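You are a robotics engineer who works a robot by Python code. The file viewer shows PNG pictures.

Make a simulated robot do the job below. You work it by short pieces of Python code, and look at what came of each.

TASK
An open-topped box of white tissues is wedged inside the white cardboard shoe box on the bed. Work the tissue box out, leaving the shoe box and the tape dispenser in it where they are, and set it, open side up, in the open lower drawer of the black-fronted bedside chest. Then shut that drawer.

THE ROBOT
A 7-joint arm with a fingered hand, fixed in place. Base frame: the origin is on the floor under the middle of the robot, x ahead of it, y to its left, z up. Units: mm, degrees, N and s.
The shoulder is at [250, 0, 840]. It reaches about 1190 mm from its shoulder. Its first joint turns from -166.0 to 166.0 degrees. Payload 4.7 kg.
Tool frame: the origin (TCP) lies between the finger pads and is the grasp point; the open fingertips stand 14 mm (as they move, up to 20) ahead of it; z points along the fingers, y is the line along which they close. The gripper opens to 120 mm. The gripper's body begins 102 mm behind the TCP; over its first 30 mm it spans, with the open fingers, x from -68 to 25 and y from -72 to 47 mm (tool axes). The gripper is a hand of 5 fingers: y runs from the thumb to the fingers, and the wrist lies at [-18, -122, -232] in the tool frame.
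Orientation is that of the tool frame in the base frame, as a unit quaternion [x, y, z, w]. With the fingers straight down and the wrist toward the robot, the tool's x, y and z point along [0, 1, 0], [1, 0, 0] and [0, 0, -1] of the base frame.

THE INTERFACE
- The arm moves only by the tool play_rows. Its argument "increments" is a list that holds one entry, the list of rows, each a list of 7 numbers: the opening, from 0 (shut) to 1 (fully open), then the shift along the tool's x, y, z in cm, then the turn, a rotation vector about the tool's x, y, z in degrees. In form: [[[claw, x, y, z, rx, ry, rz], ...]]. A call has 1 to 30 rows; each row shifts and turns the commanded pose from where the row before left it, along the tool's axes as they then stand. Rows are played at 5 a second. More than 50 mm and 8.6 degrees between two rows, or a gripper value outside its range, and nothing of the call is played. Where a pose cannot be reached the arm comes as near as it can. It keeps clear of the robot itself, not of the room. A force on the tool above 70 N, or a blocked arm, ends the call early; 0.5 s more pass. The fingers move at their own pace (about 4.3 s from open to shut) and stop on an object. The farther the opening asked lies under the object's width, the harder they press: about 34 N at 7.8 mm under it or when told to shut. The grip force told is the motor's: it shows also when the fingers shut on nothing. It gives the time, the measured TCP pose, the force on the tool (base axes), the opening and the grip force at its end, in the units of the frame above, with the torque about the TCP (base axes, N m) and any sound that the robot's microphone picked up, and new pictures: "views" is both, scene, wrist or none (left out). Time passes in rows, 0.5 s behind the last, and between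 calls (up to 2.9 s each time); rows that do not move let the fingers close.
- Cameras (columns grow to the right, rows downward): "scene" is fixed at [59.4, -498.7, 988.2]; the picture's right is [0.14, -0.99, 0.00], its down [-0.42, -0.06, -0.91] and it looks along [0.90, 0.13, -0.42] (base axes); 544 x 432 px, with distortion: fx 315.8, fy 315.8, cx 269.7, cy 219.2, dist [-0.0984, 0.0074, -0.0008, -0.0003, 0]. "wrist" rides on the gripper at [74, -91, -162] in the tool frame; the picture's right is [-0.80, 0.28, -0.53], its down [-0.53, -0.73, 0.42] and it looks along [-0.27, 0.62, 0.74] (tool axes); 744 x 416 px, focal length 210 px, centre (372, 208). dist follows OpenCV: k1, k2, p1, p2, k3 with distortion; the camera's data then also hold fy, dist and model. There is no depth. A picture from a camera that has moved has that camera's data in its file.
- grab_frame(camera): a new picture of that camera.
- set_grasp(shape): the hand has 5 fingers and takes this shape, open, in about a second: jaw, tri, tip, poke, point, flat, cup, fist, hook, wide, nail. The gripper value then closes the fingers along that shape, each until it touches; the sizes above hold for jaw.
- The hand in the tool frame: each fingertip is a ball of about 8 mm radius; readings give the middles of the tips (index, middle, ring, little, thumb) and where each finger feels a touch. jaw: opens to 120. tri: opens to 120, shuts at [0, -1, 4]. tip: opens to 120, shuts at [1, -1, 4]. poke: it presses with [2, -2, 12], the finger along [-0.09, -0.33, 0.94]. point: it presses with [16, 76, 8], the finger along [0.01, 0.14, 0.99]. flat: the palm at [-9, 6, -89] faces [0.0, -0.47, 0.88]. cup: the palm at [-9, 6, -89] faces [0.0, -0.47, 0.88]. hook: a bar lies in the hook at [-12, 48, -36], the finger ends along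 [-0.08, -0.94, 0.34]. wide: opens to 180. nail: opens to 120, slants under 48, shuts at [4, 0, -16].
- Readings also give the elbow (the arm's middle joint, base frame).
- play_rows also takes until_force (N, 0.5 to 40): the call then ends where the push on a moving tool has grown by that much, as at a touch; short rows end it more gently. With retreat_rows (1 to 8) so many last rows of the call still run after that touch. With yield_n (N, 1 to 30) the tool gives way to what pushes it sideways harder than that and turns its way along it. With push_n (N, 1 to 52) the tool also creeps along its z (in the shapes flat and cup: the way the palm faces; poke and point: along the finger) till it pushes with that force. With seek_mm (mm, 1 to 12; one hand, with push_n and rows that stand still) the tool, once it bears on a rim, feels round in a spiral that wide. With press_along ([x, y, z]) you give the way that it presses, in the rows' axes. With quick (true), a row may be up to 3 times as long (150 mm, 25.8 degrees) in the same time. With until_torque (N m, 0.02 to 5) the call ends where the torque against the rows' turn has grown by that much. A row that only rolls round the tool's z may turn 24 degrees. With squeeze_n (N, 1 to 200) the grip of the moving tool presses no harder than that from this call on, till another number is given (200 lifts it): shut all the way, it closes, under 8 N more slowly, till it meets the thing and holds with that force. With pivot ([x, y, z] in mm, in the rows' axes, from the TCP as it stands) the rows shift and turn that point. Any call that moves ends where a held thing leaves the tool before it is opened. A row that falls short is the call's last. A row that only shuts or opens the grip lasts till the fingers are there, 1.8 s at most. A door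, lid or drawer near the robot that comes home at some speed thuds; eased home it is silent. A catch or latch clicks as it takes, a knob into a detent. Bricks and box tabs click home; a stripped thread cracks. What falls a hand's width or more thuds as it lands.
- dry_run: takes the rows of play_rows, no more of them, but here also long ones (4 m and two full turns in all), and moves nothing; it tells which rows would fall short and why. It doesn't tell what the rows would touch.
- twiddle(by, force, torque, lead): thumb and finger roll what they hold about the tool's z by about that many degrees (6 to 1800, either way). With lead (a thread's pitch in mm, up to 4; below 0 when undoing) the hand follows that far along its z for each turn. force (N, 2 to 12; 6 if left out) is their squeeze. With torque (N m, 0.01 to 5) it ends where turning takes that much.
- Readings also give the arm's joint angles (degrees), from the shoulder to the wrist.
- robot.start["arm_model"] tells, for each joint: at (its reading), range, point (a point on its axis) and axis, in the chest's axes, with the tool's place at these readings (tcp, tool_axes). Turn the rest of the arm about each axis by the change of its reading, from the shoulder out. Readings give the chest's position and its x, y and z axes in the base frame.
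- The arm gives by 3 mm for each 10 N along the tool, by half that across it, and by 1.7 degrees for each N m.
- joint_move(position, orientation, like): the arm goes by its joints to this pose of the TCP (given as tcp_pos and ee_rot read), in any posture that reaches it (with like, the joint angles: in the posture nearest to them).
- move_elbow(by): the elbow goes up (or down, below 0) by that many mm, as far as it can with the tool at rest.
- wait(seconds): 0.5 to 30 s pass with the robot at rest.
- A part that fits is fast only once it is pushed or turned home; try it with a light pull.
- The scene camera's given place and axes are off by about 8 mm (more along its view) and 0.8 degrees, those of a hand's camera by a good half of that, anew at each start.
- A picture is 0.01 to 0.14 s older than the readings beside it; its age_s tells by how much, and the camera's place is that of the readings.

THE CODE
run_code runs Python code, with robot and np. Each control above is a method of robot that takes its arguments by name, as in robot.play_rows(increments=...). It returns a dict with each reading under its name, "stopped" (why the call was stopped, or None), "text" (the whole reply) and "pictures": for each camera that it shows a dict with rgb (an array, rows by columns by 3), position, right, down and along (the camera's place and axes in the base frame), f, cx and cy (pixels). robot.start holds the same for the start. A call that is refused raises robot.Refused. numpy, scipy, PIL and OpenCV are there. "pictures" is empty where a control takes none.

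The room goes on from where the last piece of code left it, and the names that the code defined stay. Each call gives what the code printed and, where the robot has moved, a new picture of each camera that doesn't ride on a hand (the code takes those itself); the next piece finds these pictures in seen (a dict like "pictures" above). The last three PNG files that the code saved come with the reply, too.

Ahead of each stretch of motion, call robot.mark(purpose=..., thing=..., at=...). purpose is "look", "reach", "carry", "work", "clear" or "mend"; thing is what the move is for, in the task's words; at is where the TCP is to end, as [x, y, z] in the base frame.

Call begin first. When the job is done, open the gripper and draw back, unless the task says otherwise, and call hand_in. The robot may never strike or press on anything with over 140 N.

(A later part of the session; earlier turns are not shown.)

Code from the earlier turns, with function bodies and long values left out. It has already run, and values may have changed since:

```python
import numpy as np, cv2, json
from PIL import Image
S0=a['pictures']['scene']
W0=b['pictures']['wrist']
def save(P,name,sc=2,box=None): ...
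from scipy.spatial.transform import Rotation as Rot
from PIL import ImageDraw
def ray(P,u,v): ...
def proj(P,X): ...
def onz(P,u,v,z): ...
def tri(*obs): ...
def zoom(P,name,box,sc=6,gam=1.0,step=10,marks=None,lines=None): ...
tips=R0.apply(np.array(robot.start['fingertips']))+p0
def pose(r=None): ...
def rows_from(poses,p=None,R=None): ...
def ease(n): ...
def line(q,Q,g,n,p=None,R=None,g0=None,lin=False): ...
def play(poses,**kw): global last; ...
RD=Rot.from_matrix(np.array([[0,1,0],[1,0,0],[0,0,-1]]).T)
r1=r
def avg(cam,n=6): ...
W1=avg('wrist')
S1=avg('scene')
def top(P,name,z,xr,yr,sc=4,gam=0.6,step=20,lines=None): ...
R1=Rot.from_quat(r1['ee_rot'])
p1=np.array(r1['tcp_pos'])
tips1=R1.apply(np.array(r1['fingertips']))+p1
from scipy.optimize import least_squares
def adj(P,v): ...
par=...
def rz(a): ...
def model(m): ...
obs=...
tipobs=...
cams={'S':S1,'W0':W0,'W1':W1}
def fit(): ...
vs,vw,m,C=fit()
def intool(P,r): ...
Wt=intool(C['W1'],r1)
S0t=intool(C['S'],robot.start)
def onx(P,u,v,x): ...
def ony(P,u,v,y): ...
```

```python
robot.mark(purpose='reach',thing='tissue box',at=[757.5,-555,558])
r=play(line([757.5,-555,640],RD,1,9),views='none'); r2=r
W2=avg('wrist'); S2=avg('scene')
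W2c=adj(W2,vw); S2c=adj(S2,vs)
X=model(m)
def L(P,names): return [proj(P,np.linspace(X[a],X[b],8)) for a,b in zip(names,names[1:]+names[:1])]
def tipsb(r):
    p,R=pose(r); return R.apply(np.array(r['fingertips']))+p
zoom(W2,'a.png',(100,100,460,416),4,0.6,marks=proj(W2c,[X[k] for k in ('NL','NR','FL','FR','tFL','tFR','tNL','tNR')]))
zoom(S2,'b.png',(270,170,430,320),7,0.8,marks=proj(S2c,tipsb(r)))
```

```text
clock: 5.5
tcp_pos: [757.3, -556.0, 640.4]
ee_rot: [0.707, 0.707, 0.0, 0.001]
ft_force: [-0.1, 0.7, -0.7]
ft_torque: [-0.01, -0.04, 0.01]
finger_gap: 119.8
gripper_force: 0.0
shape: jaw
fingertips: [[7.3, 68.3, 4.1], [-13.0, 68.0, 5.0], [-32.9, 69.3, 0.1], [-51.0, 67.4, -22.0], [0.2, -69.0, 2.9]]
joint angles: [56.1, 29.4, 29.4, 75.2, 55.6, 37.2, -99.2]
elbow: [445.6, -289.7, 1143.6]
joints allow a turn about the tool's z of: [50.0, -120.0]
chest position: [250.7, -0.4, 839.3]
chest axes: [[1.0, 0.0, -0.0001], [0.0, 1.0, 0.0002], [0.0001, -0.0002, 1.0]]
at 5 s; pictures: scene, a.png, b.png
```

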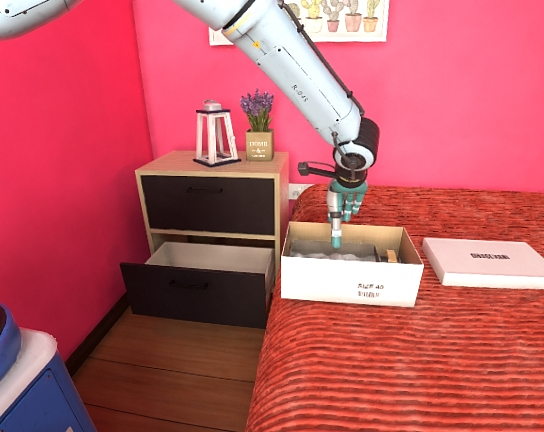

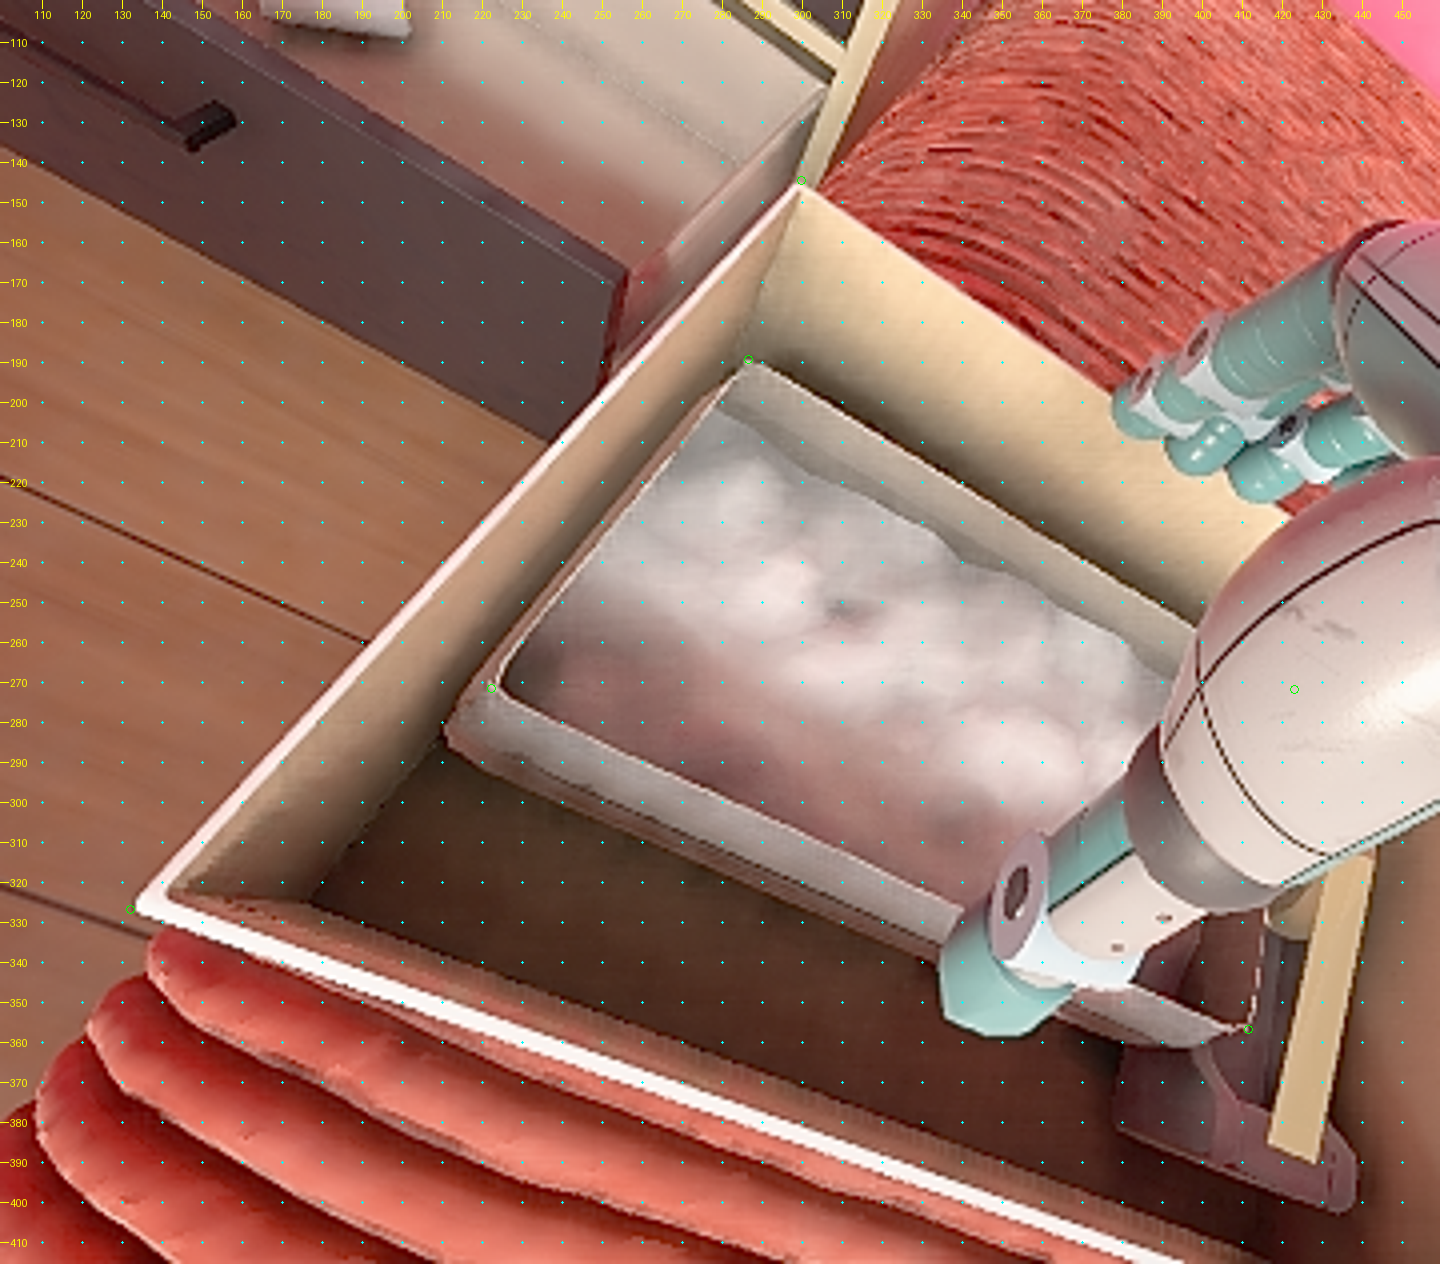

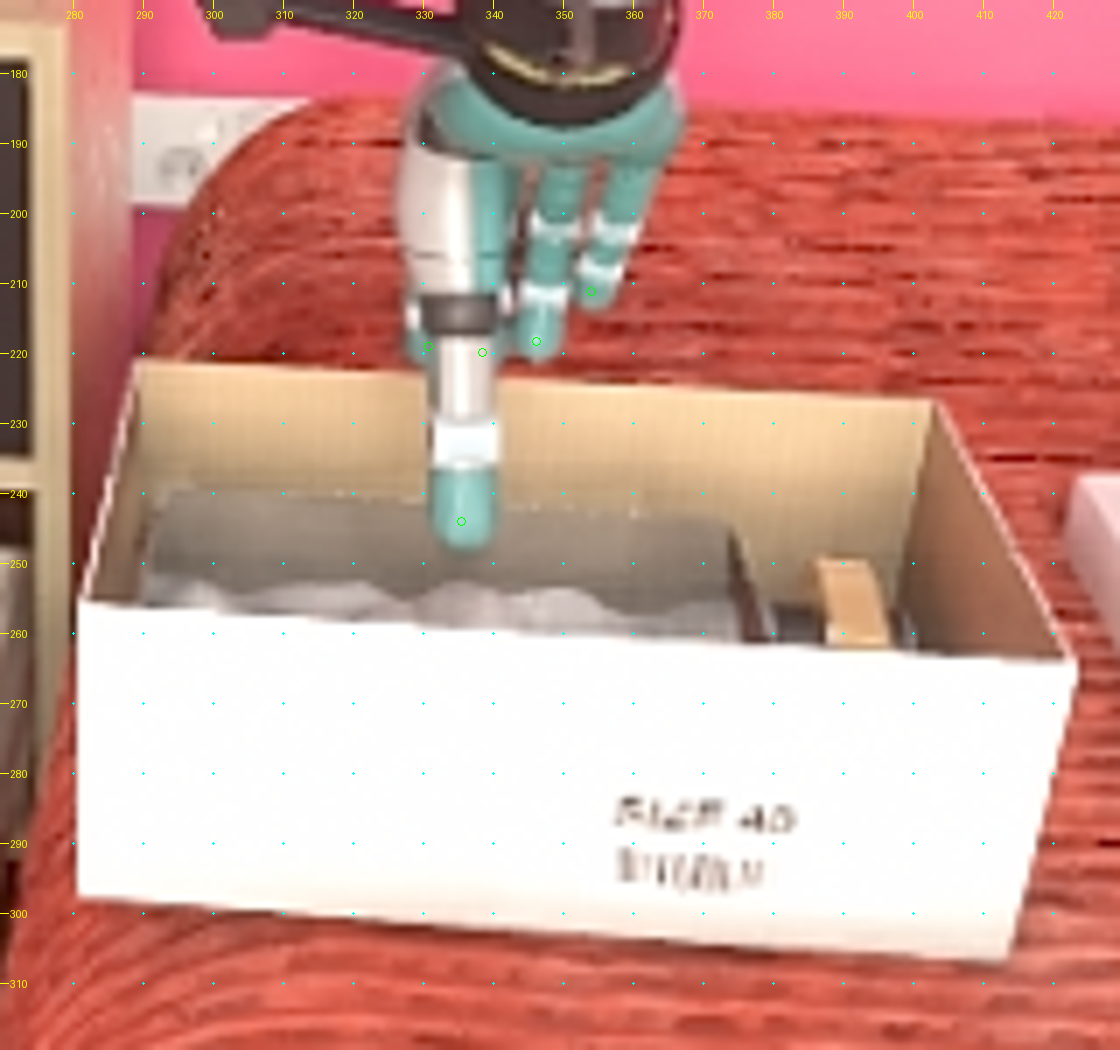

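```python
cams['W2']=W2
obs+=[('W2','NL',132.3,327.2),('W2','FL',299.7,144.5),('W2','tFL',286.7,188.3),('W2','tNL',221.5,272.3),('W2','tNR',412.5,357.5)]
tips2=tipsb(r2); tipobs+=[(tips2[4],335.8,243.7),(tips2[2],346.2,218),(tips2[3],354.3,210.7)]
vs,vw,m,C=fit()
top(C['W2'],'a.png',m['tz'],(640,880),(-720,-420),4.5,step=10)
top(C['W2'],'b.png',m['sz1'],(640,880),(-720,-420),4.5,step=10)
top(C['W2'],'c.png',503,(640,880),(-760,-420),4,step=10)
Wt=intool(C['W2'],r2)
print([onx(Wt,421.5,206,x) for x in (-23,-25,-27)])
print(proj(Wt,r2['fingertips']))
```

```text
[ 6.11  5.1  -6.3   0.27 -0.62  0.6  -1.25 -5.07  0.77  0.21 -0.29  0.01] [2.22 2.01 2.39 0.16 0.17 0.11 1.17 1.96 2.66 0.11 0.1  0.12]
{'sx': (np.float64(656.4), np.float64(2.8)), 'sy': (np.float64(-435.3), np.float64(1.1)), 'sw': (np.float64(189.8), np.float64(1.5)), 'sl': (np.float64(310.0), np.float64(1.4)), 'sz0': (np.float64(499.6), np.float64(2.0)), 'sz1': (np.float64(616.3), np.float64(2.0)), 'sa': (np.float64(0.0), np.float64(0.2)), 'tx': (np.float64(759.5), np.float64(3.1)), 'ty': (np.float64(-557.9), np.float64(1.2)), 'tw': (np.float64(106.0), np.float64(1.1)), 'tl': (np.float64(217.5), np.float64(1.7)), 'tz': (np.float64(577.7), np.float64(2.4)), 'ta': (np.float64(0.5), np.float64(0.2)), 'cx': (np.float64(1204.2), np.float64(3.6)), 'cy': (np.float64(-63.1), np.float64(2.1)), 'ca': (np.float64(0.1), np.float64(0.2)), 'cw': (np.float64(601.1), np.float64(2.4)), 'cz': (np.float64(645.3), np.float64(2.4)), 'cd': (np.float64(374.2), np.float64(5.0)), 'dw': (np.float64(557.3), np.float64(1.9)), 'uz1': (np.float64(624.1), np.float64(2.3)), 'uz0': (np.float64(381.1), np.float64(2.8)), 'dx': (np.float64(947.5), np.float64(3.6)), 'dz1': (np.float64(352.6), np.float64(2.8)), 'dz0': (np.float64(110.7), np.float64(3.4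)), 'bx': (np.float64(1279.2), np.float64(4.6)), 'bw': (np.float64(513.6), np.float64(4.0)), 'bz1': (np.float64(271.8), np.float64(3.7)), 'bz0': (np.float64(125.4), np.float64(5.1)), 'potx': (np.float64(1380.0), np.float64(200.0)), 'poty1': (np.float64(-204.0), np.float64(200.0)), 'poty2': (np.float64(-315.0), np.float64(200.0)), 'lx': (np.float64(1265.5), np.float64(7.2)), 'ly': (np.float64(-71.8), np.float64(2.8)), 'lx2': (np.float64(1383.7), np.float64(8.1)), 'ly2': (np.float64(-174.8), np.float64(2.9))}
[('S', 'bk_TL', array([-1., -0.])), ('W0', 'dr_TR', array([1.4, 0.4])), ('W0', 'dr_BR', array([-1.2,  0.4])), ('W0', 'bk_TL', array([1. , 0.1])), ('W1', 'dr_TR', array([1. , 0.5]))]
[array([-23. ,  72. , -22.4]), array([-25. ,  75.1, -19.6]), array([-27. ,  78.3, -16.9])]
[[384.97 204.18]
 [398.25 214.11]
 [414.13 220.51]
 [439.4  222.65]
 [347.51 343.35]]
at 5 s; pictures: a.png, b.png, c.png
```

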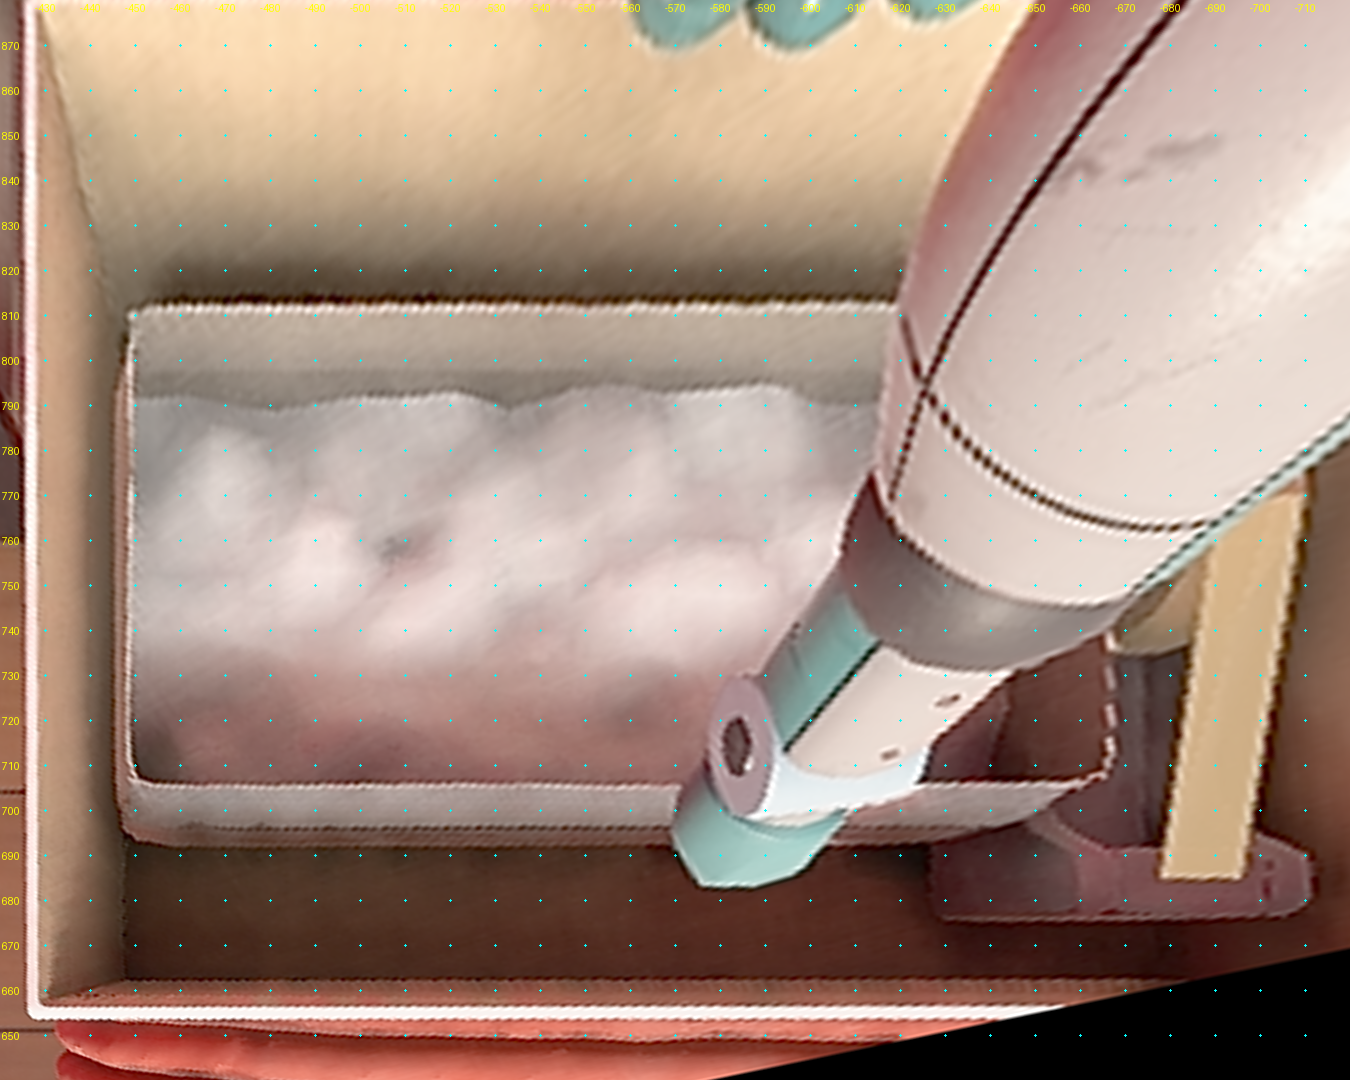

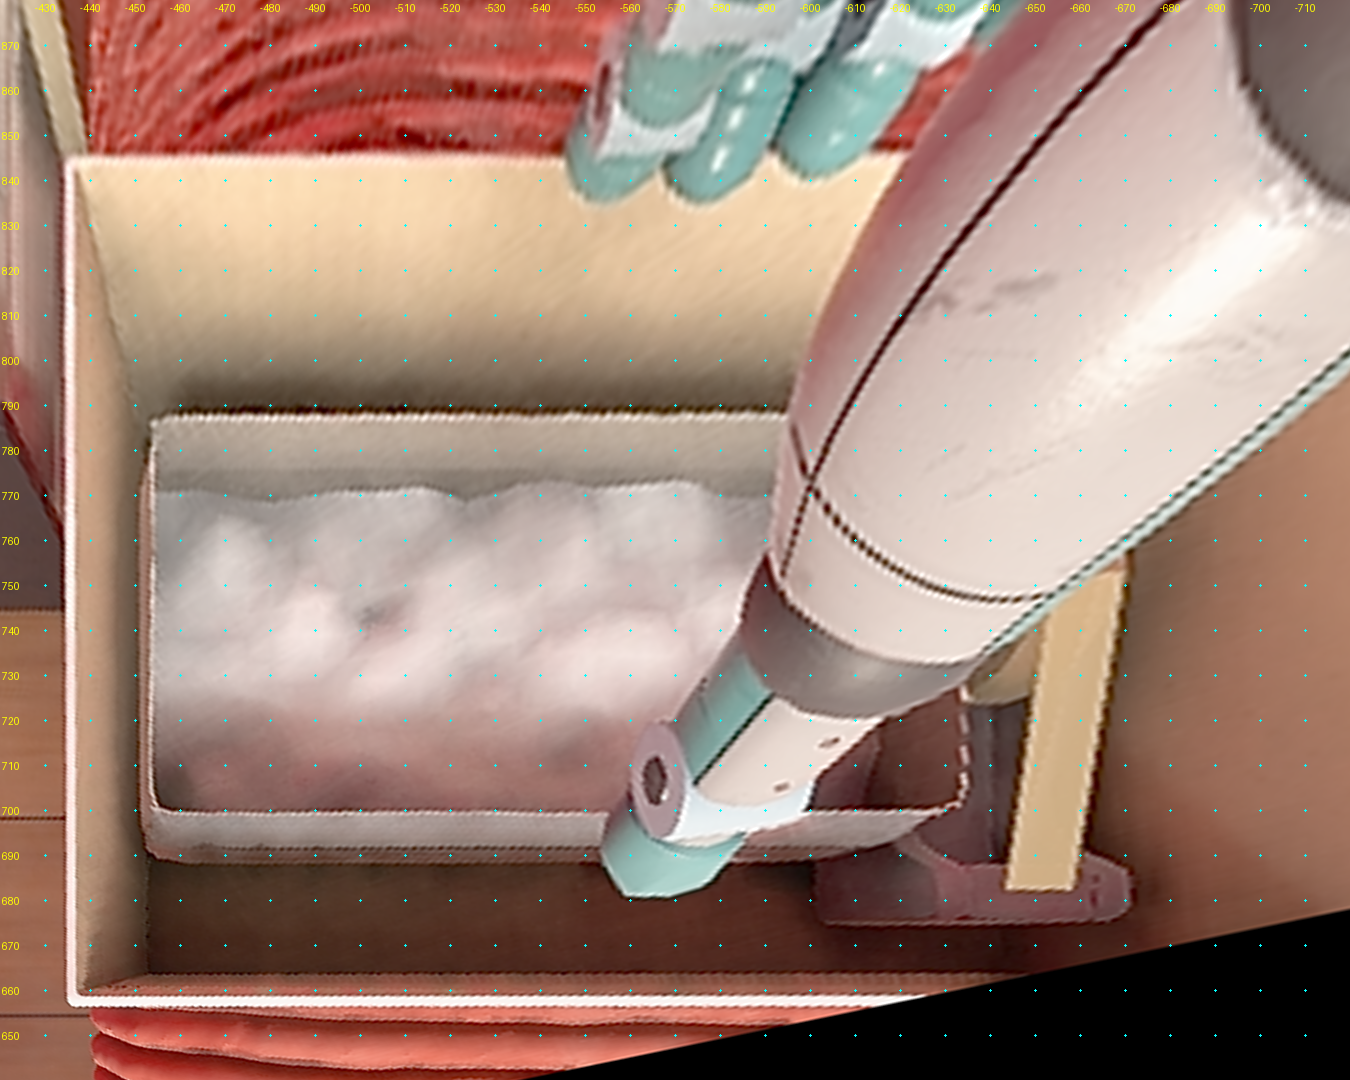

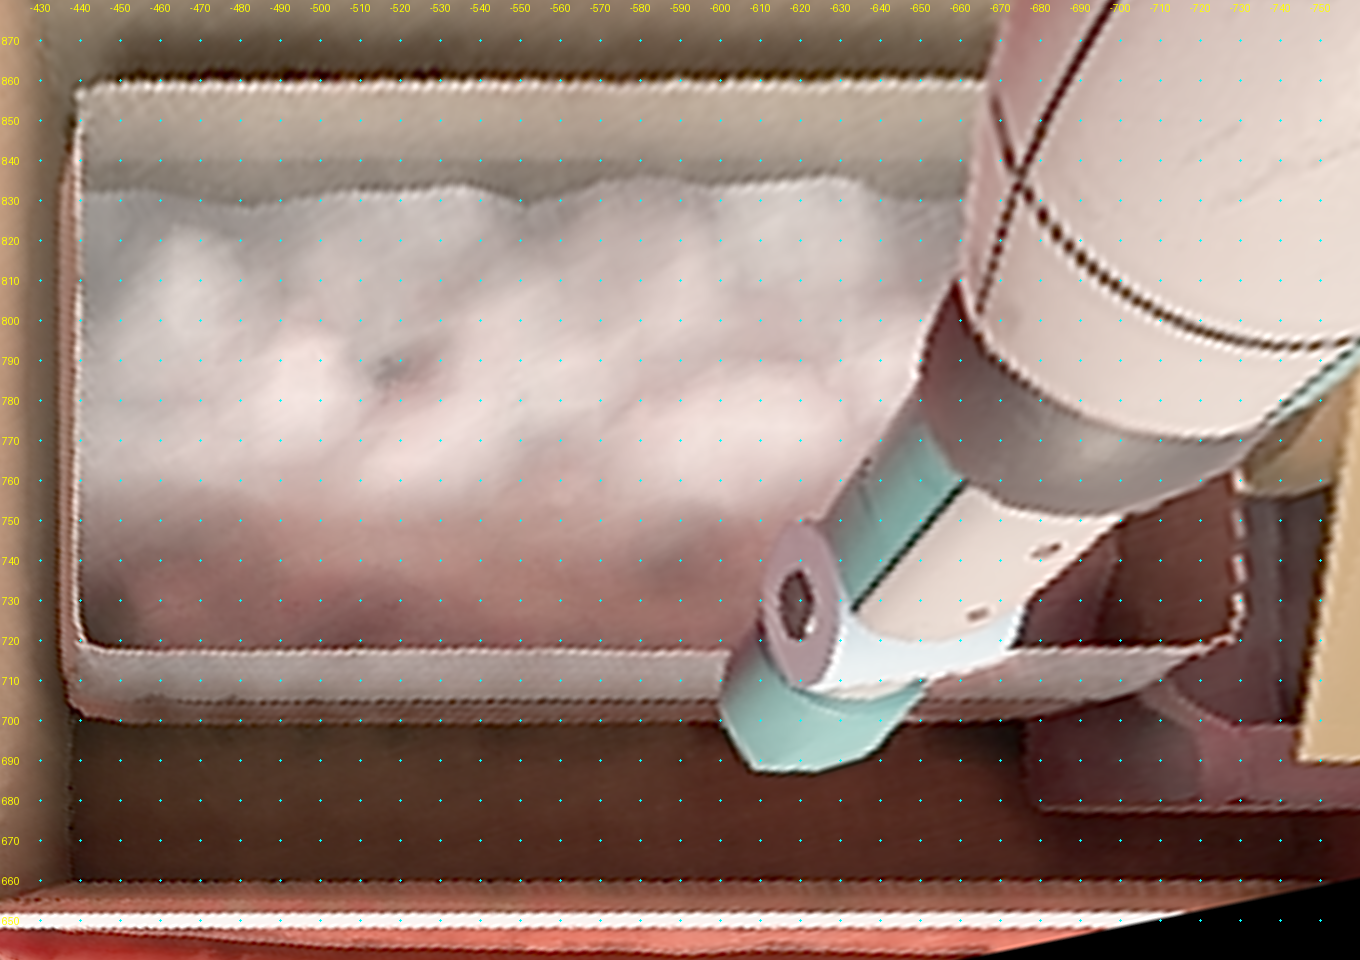

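```python
r=play(line([758.3,-555,560],RD,1,16,lin=True),until_force=5,views='none'); r3=r
W3=avg('wrist',4); S3=avg('scene',4); X=model(m)
zoom(W3,'a.png',(60,60,520,416),3,0.6,step=20,marks=proj(adj(W3,vw),[X[k] for k in ('NL','NR','FL','FR','tFL','tFR','tNL','tNR')]))
zoom(S3,'b.png',(270,170,430,320),7,0.8)
```

```text
clock: 7.8
tcp_pos: [758.2, -555.9, 605.5]
ee_rot: [0.708, 0.706, 0.0, 0.001]
ft_force: [-1.8, 1.0, 0.3]
ft_torque: [0.0, -0.02, -0.03]
finger_gap: 119.5
gripper_force: 0.0
shape: jaw
fingertips: [[7.3, 68.3, 4.1], [-13.6, 66.5, 5.2], [-32.9, 69.3, 0.1], [-51.0, 67.4, -22.0], [0.2, -69.0, 2.9]]
touch: [-, [-13.4, 84.2, -10.5], -, -, -]
joint angles: [56.1, 32.5, 28.8, 75.7, 59.3, 35.5, -103.6]
elbow: [454.1, -304.7, 1127.8]
joints allow a turn about the tool's z of: [190.0, -120.0]
chest position: [250.7, -0.5, 839.3]
chest axes: [[1.0, -0.0001, -0.0001], [0.0001, 1.0, 0.0001], [0.0001, -0.0001, 1.0]]
stopped in row 9: the force on the tool changed by as much as was asked; the commanded pose now lies on the row's line, as far along as the tool got
at 8 s; pictures: scene, a.png, b.png
```

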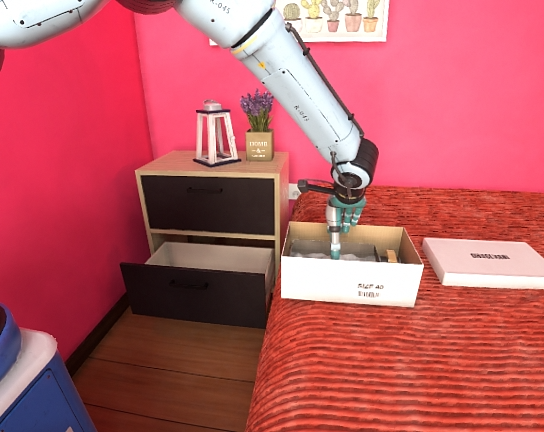

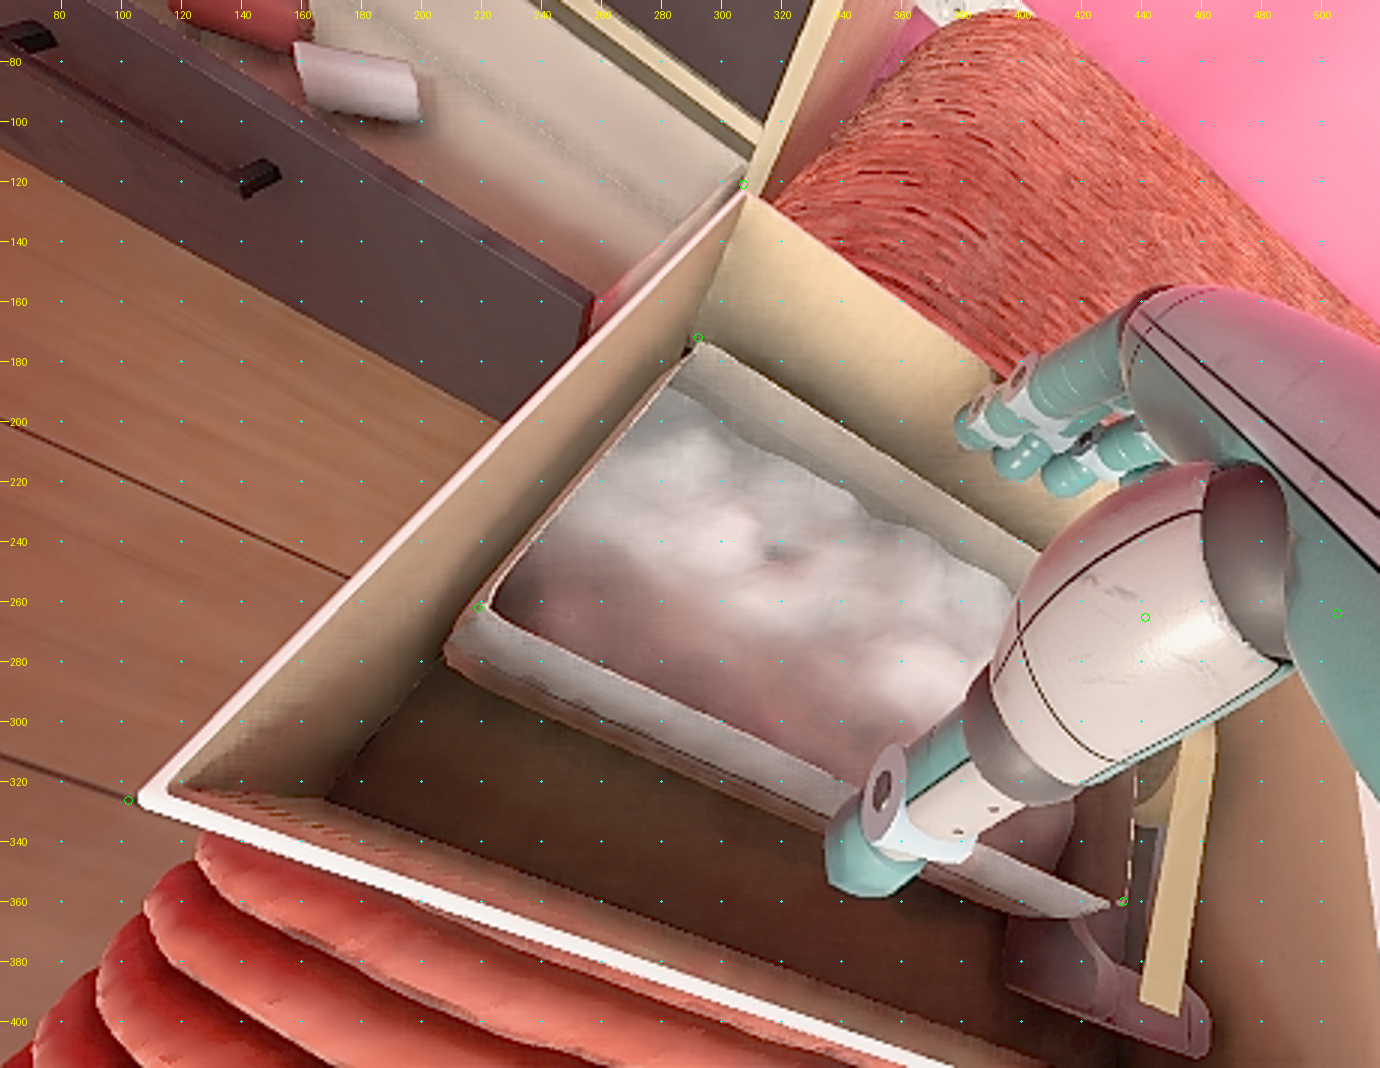

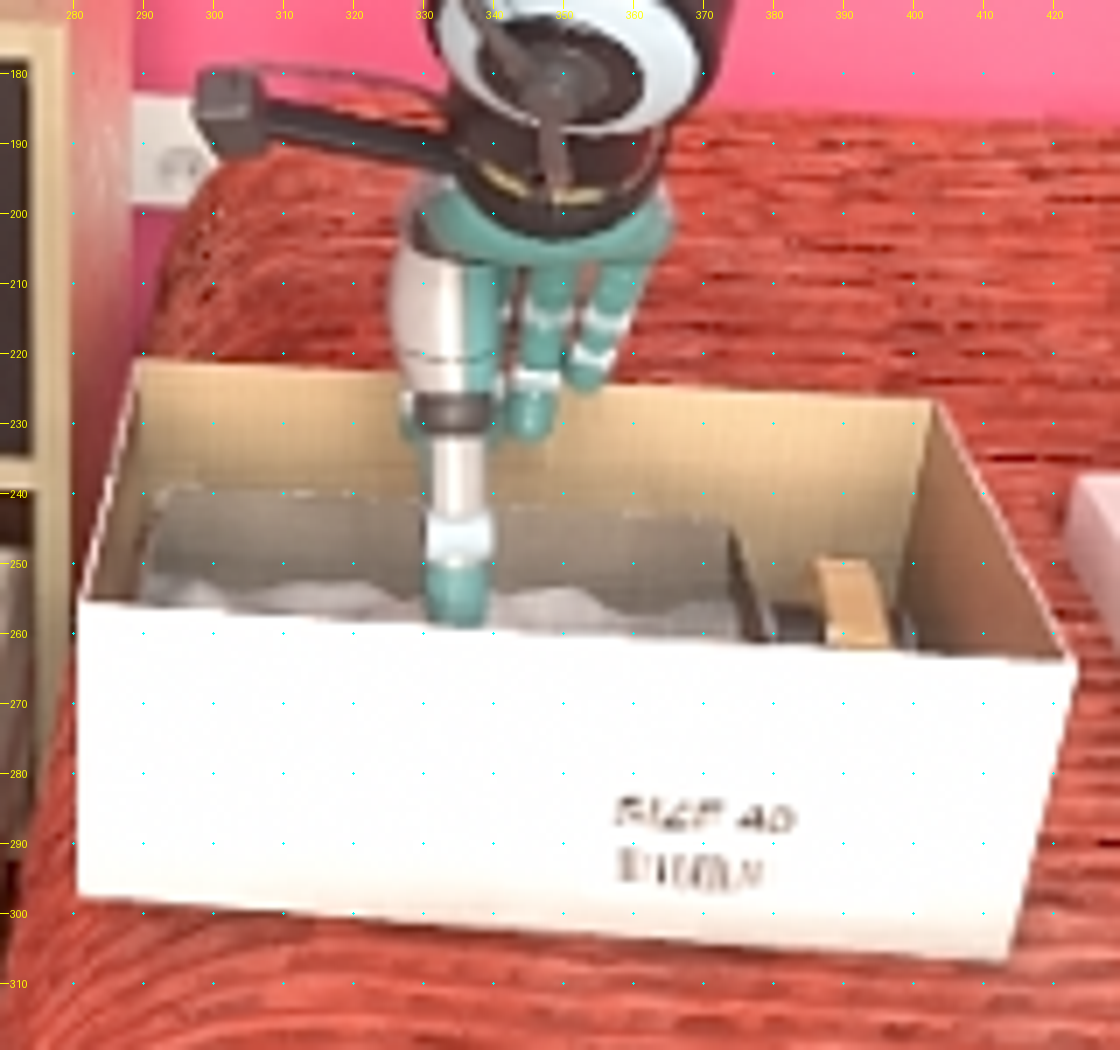

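```python
tr=[(np.array([755.7,-555.5,603.5]),RD,1)]+line([755.7,-555,561],RD,1,9,p=np.array([755.7,-555.5,603.5]),R=RD,lin=True)
r=play(tr,until_force=5,views='none'); r4=r
W4=avg('wrist',4); S4=avg('scene',4)
zoom(W4,'a.png',(60,60,520,416),3,0.6,step=20,marks=proj(adj(W4,vw),[X[k] for k in ('NL','NR','FL','FR','tFL','tFR','tNL','tNR')]))
zoom(S4,'b.png',(270,170,430,320),7,0.8)
```

```text
clock: 10.4
tcp_pos: [756.3, -554.2, 563.2]
ee_rot: [0.707, 0.707, 0.0, 0.002]
ft_force: [0.1, -1.7, 1.6]
ft_torque: [0.03, 0.05, 0.0]
finger_gap: 120.1
gripper_force: 0.1
shape: jaw
fingertips: [[7.0, 69.6, 2.8], [-13.1, 69.0, 4.8], [-32.9, 69.3, 0.1], [-51.0, 67.4, -22.0], [-0.1, -71.0, 2.9]]
touch: [[8.4, 55.8, -13.2], -, -, -, [0.6, -57.1, -13.1]]
joint angles: [56.1, 34.6, 31.7, 73.9, 63.2, 34.1, -108.5]
elbow: [460.9, -314.7, 1098.7]
joints allow a turn about the tool's z of: [190.0, -120.0]
chest position: [250.6, -0.4, 839.3]
chest axes: [[1.0, 0.0, 0.0], [0.0, 1.0, 0.0001], [0.0, -0.0001, 1.0]]
at 10 s; pictures: scene, a.png, b.png
```

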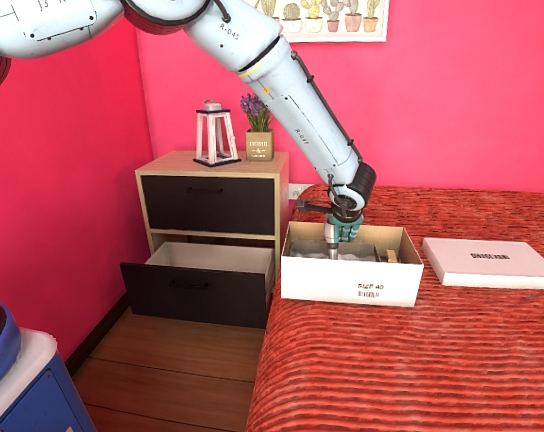

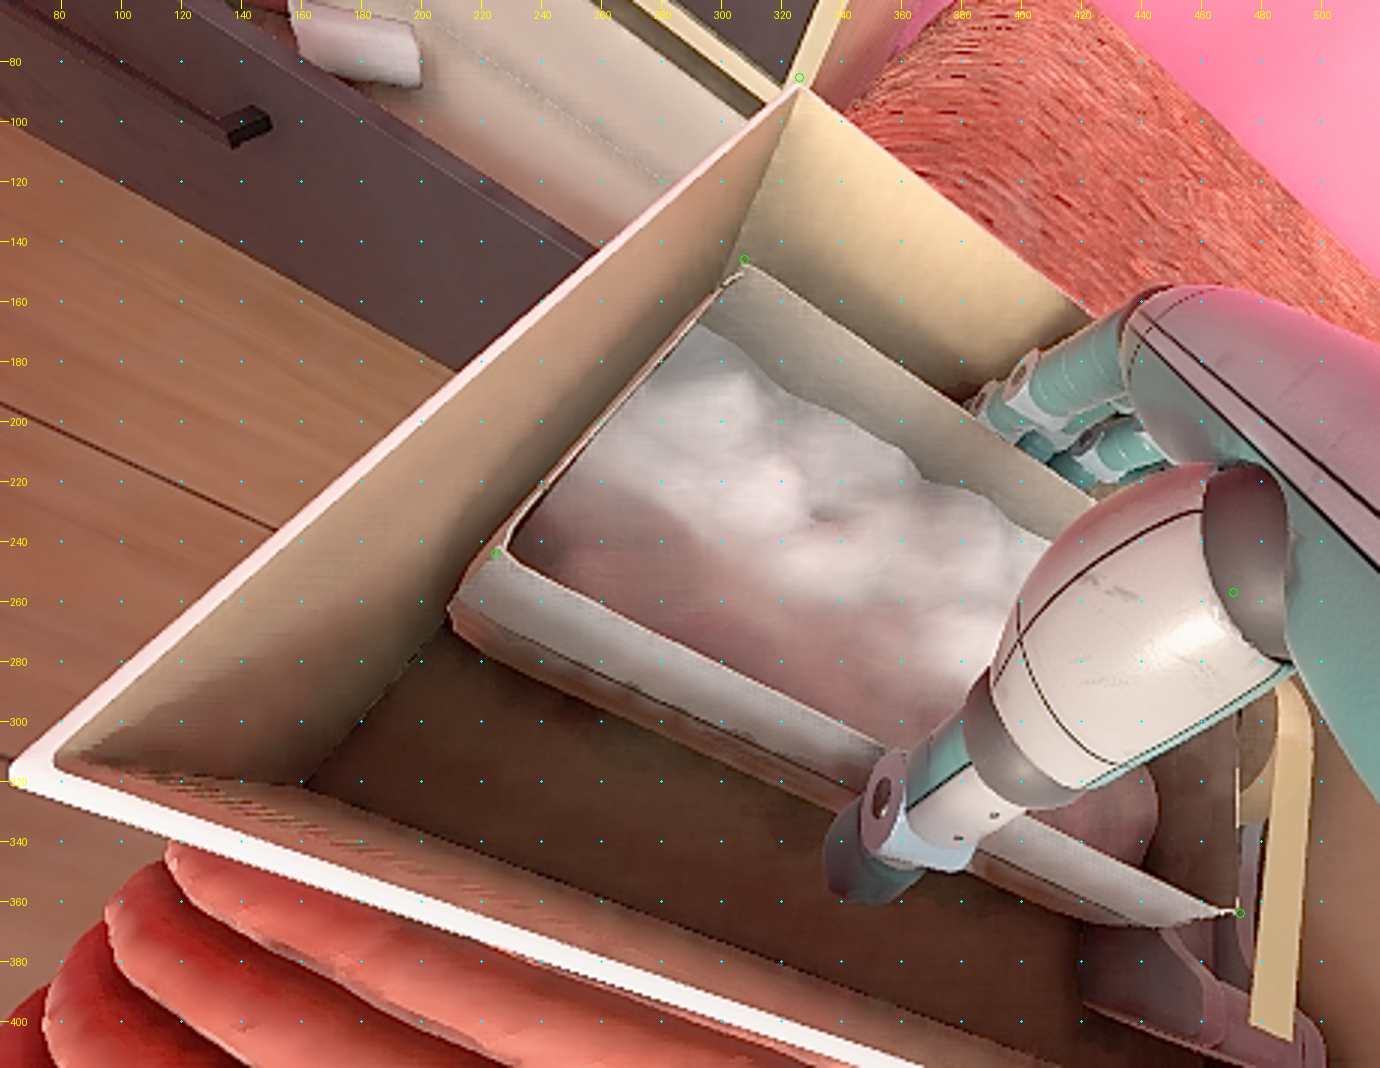

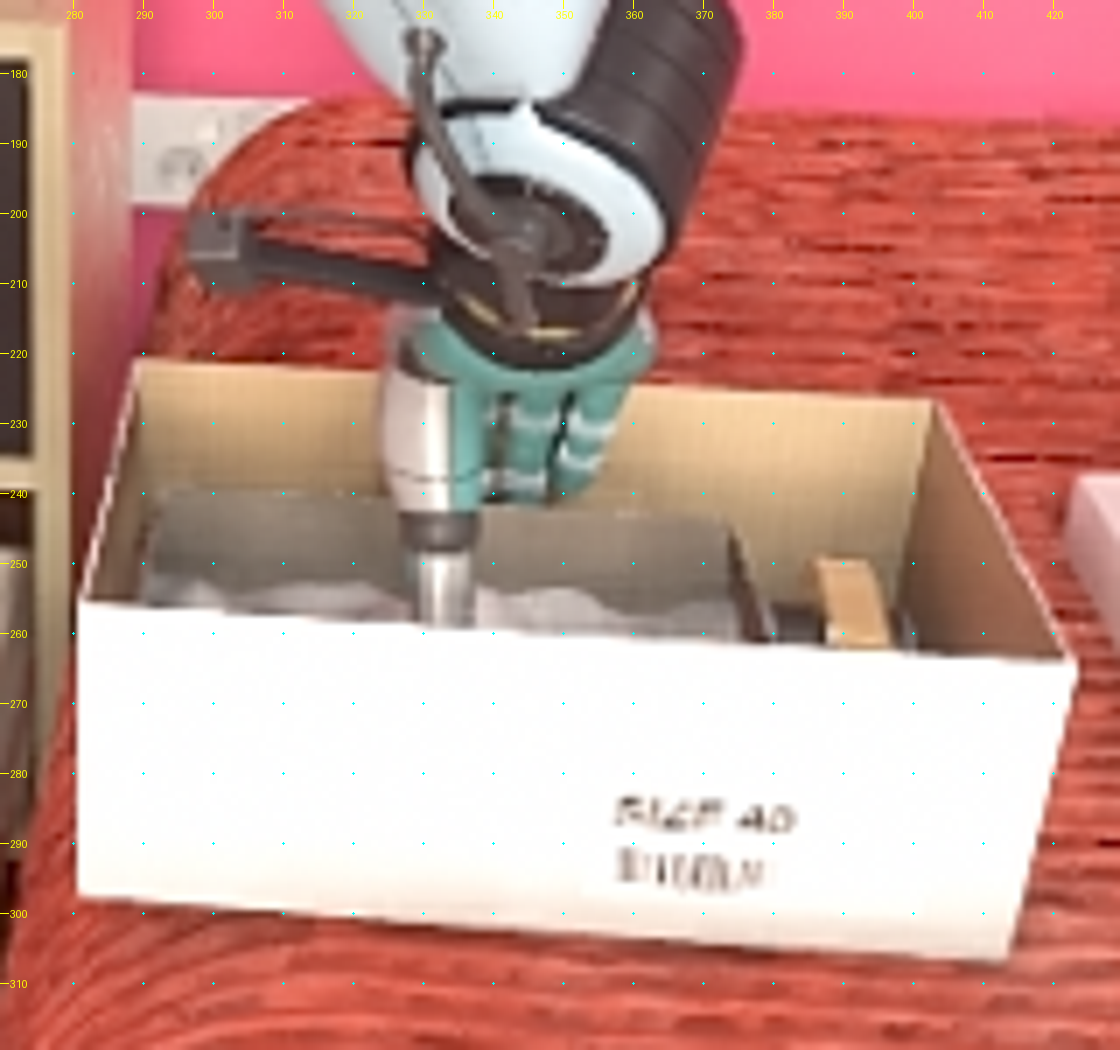

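```python
robot.mark(purpose='reach',thing='tissue box',at=[756,-555,562])
r=robot.play_rows(increments=[[[0,0,0,0,0,0,0]]*3],squeeze_n=15); last=r; r5=r; print(r['text'])
W5=avg('wrist',4)
zoom(W5,'a.png',(60,60,520,416),3,0.6,step=20,marks=proj(adj(W5,vw),[X[k] for k in ('NL','NR','FL','FR','tFL','tFR','tNL','tNR')]))
```

```text
clock: 12.0
tcp_pos: [755.6, -553.5, 561.8]
ee_rot: [0.706, 0.708, -0.001, 0.0]
ft_force: [0.0, -0.9, 3.5]
mean force: [0.38, -0.3, 2.25]
ft_torque: [-0.1, 0.04, 0.1]
finger_gap: 108.0
gripper_force: 15.0
shape: jaw
fingertips: [[6.8, 60.8, 4.9], [-14.1, 59.9, 4.0], [-33.2, 61.5, -0.5], [-51.3, 58.6, -18.2], [0.4, -66.6, 2.8]]
touch: [[8.6, 53.6, -14.0], [-14.2, 54.7, 4.0], [-32.8, 53.6, 0.7], [-50.6, 54.4, -14.1], [0.7, -57.3, -14.4]]
joint angles: [56.1, 34.6, 31.6, 73.9, 62.9, 34.0, -108.5]
elbow: [460.9, -314.7, 1098.7]
joints allow a turn about the tool's z of: [190.0, -120.0]
chest position: [250.6, -0.4, 839.3]
chest axes: [[1.0, 0.0, 0.0], [0.0, 1.0, 0.0001], [0.0, -0.0001, 1.0]]
at 12 s; pictures: scene, a.png
```

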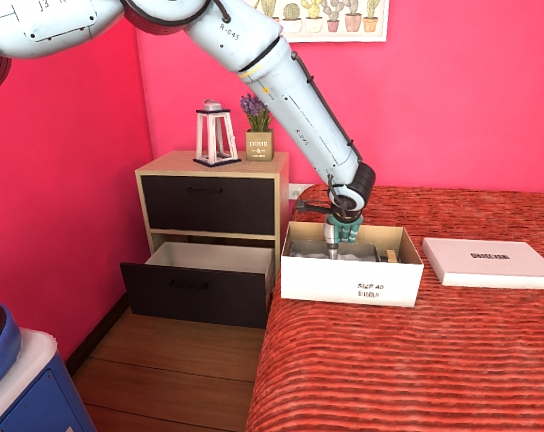

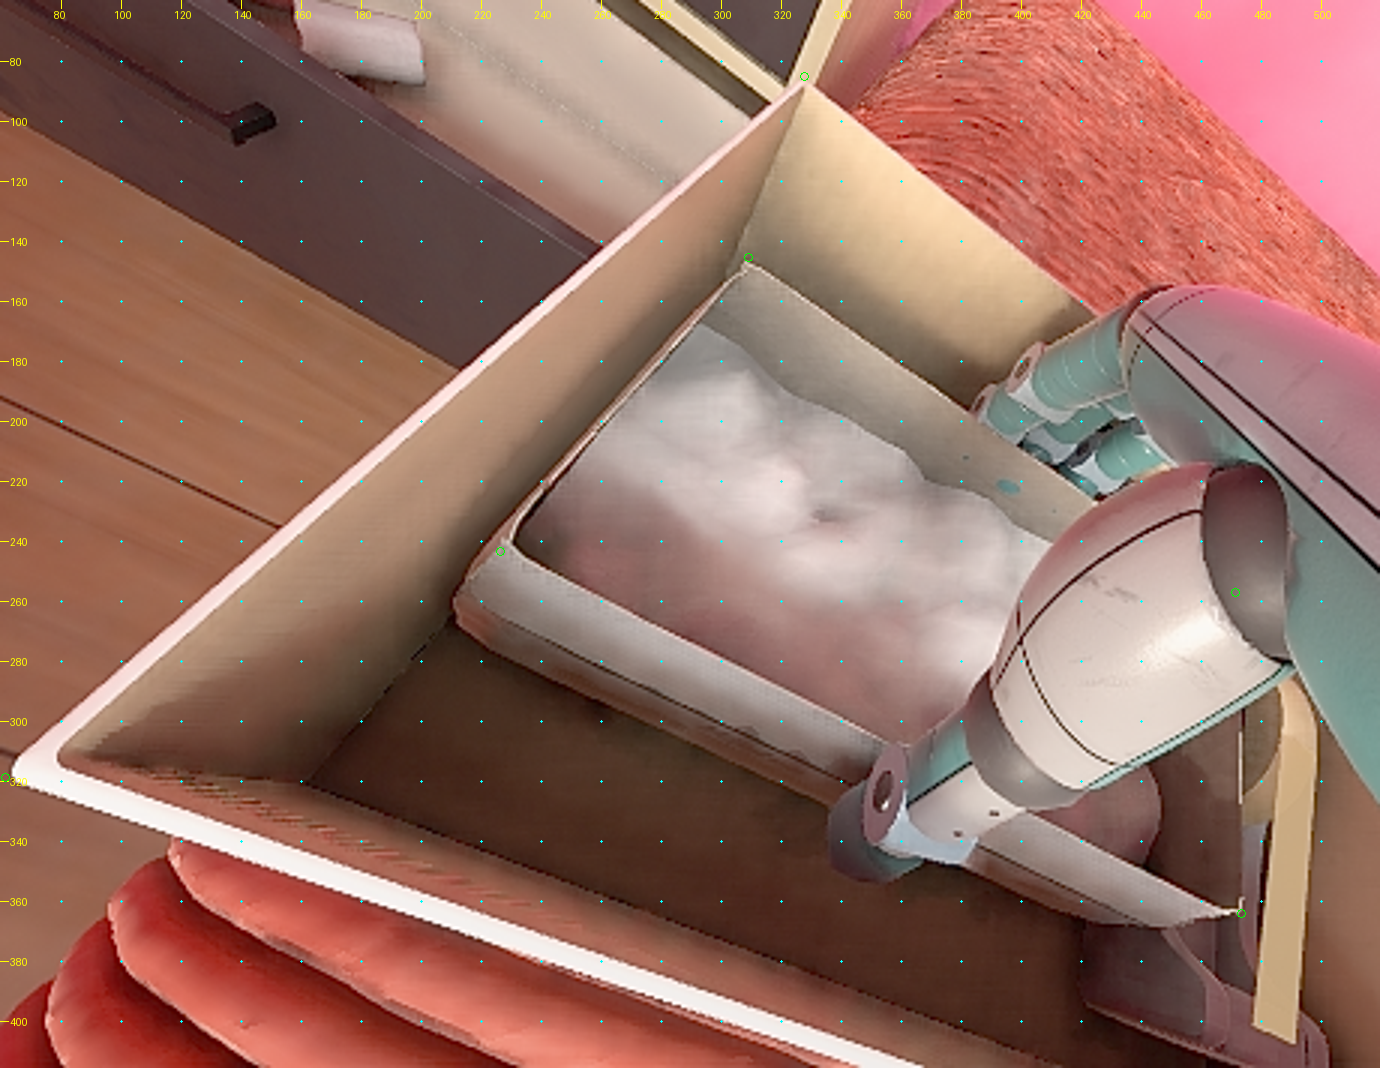

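```python
robot.mark(purpose='work',thing='tissue box',at=[756,-556,720])
rows=[[0,-0.02,0,-0.2,0,0,0]]*3+[[0,-0.01,0,-0.35,0,0,0]]*6+[[0,0,0,0,0,0,0]]*2
r=robot.play_rows(increments=[rows]); last=r; r6=r; print(r['text'])
W6=avg('wrist',4); S6=avg('scene',4)
zoom(W6,'a.png',(60,60,520,416),3,0.6,step=20,marks=proj(adj(W6,vw),[X[k] for k in ('NL','NR','FL','FR')]).tolist()+proj(adj(W5,vw),[X[k] for k in ('tFL','tFR','tNL','tNR')]).tolist())
zoom(S6,'b.png',(270,170,430,320),7,0.8)
```

```text
clock: 14.5
tcp_pos: [756.6, -554.9, 587.3]
ee_rot: [0.707, 0.707, 0.0, -0.001]
ft_force: [0.6, 0.1, -1.0]
mean force: [0.05, 0.17, -1.78]
ft_torque: [0.01, -0.03, 0.02]
finger_gap: 108.7
gripper_force: 14.9
shape: jaw
fingertips: [[6.8, 60.8, 4.9], [-13.2, 61.1, 4.6], [-33.2, 61.5, -0.5], [-51.3, 58.6, -18.2], [0.3, -66.6, 3.0]]
touch: [[8.3, 53.7, -13.5], [-12.9, 53.2, 4.9], [-32.4, 54.0, 0.3], [-51.4, 53.6, -12.9], [1.2, -57.1, -12.7]]
joint angles: [56.2, 33.1, 30.4, 74.8, 60.6, 35.0, -105.5]
elbow: [457.3, -307.5, 1117.1]
joints allow a turn about the tool's z of: [190.0, -120.0]
chest position: [250.7, -0.5, 839.3]
chest axes: [[1.0, 0.0, -0.0002], [0.0, 1.0, 0.0002], [0.0002, -0.0002, 1.0]]
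at 15 s; pictures: scene, a.png, b.png
```

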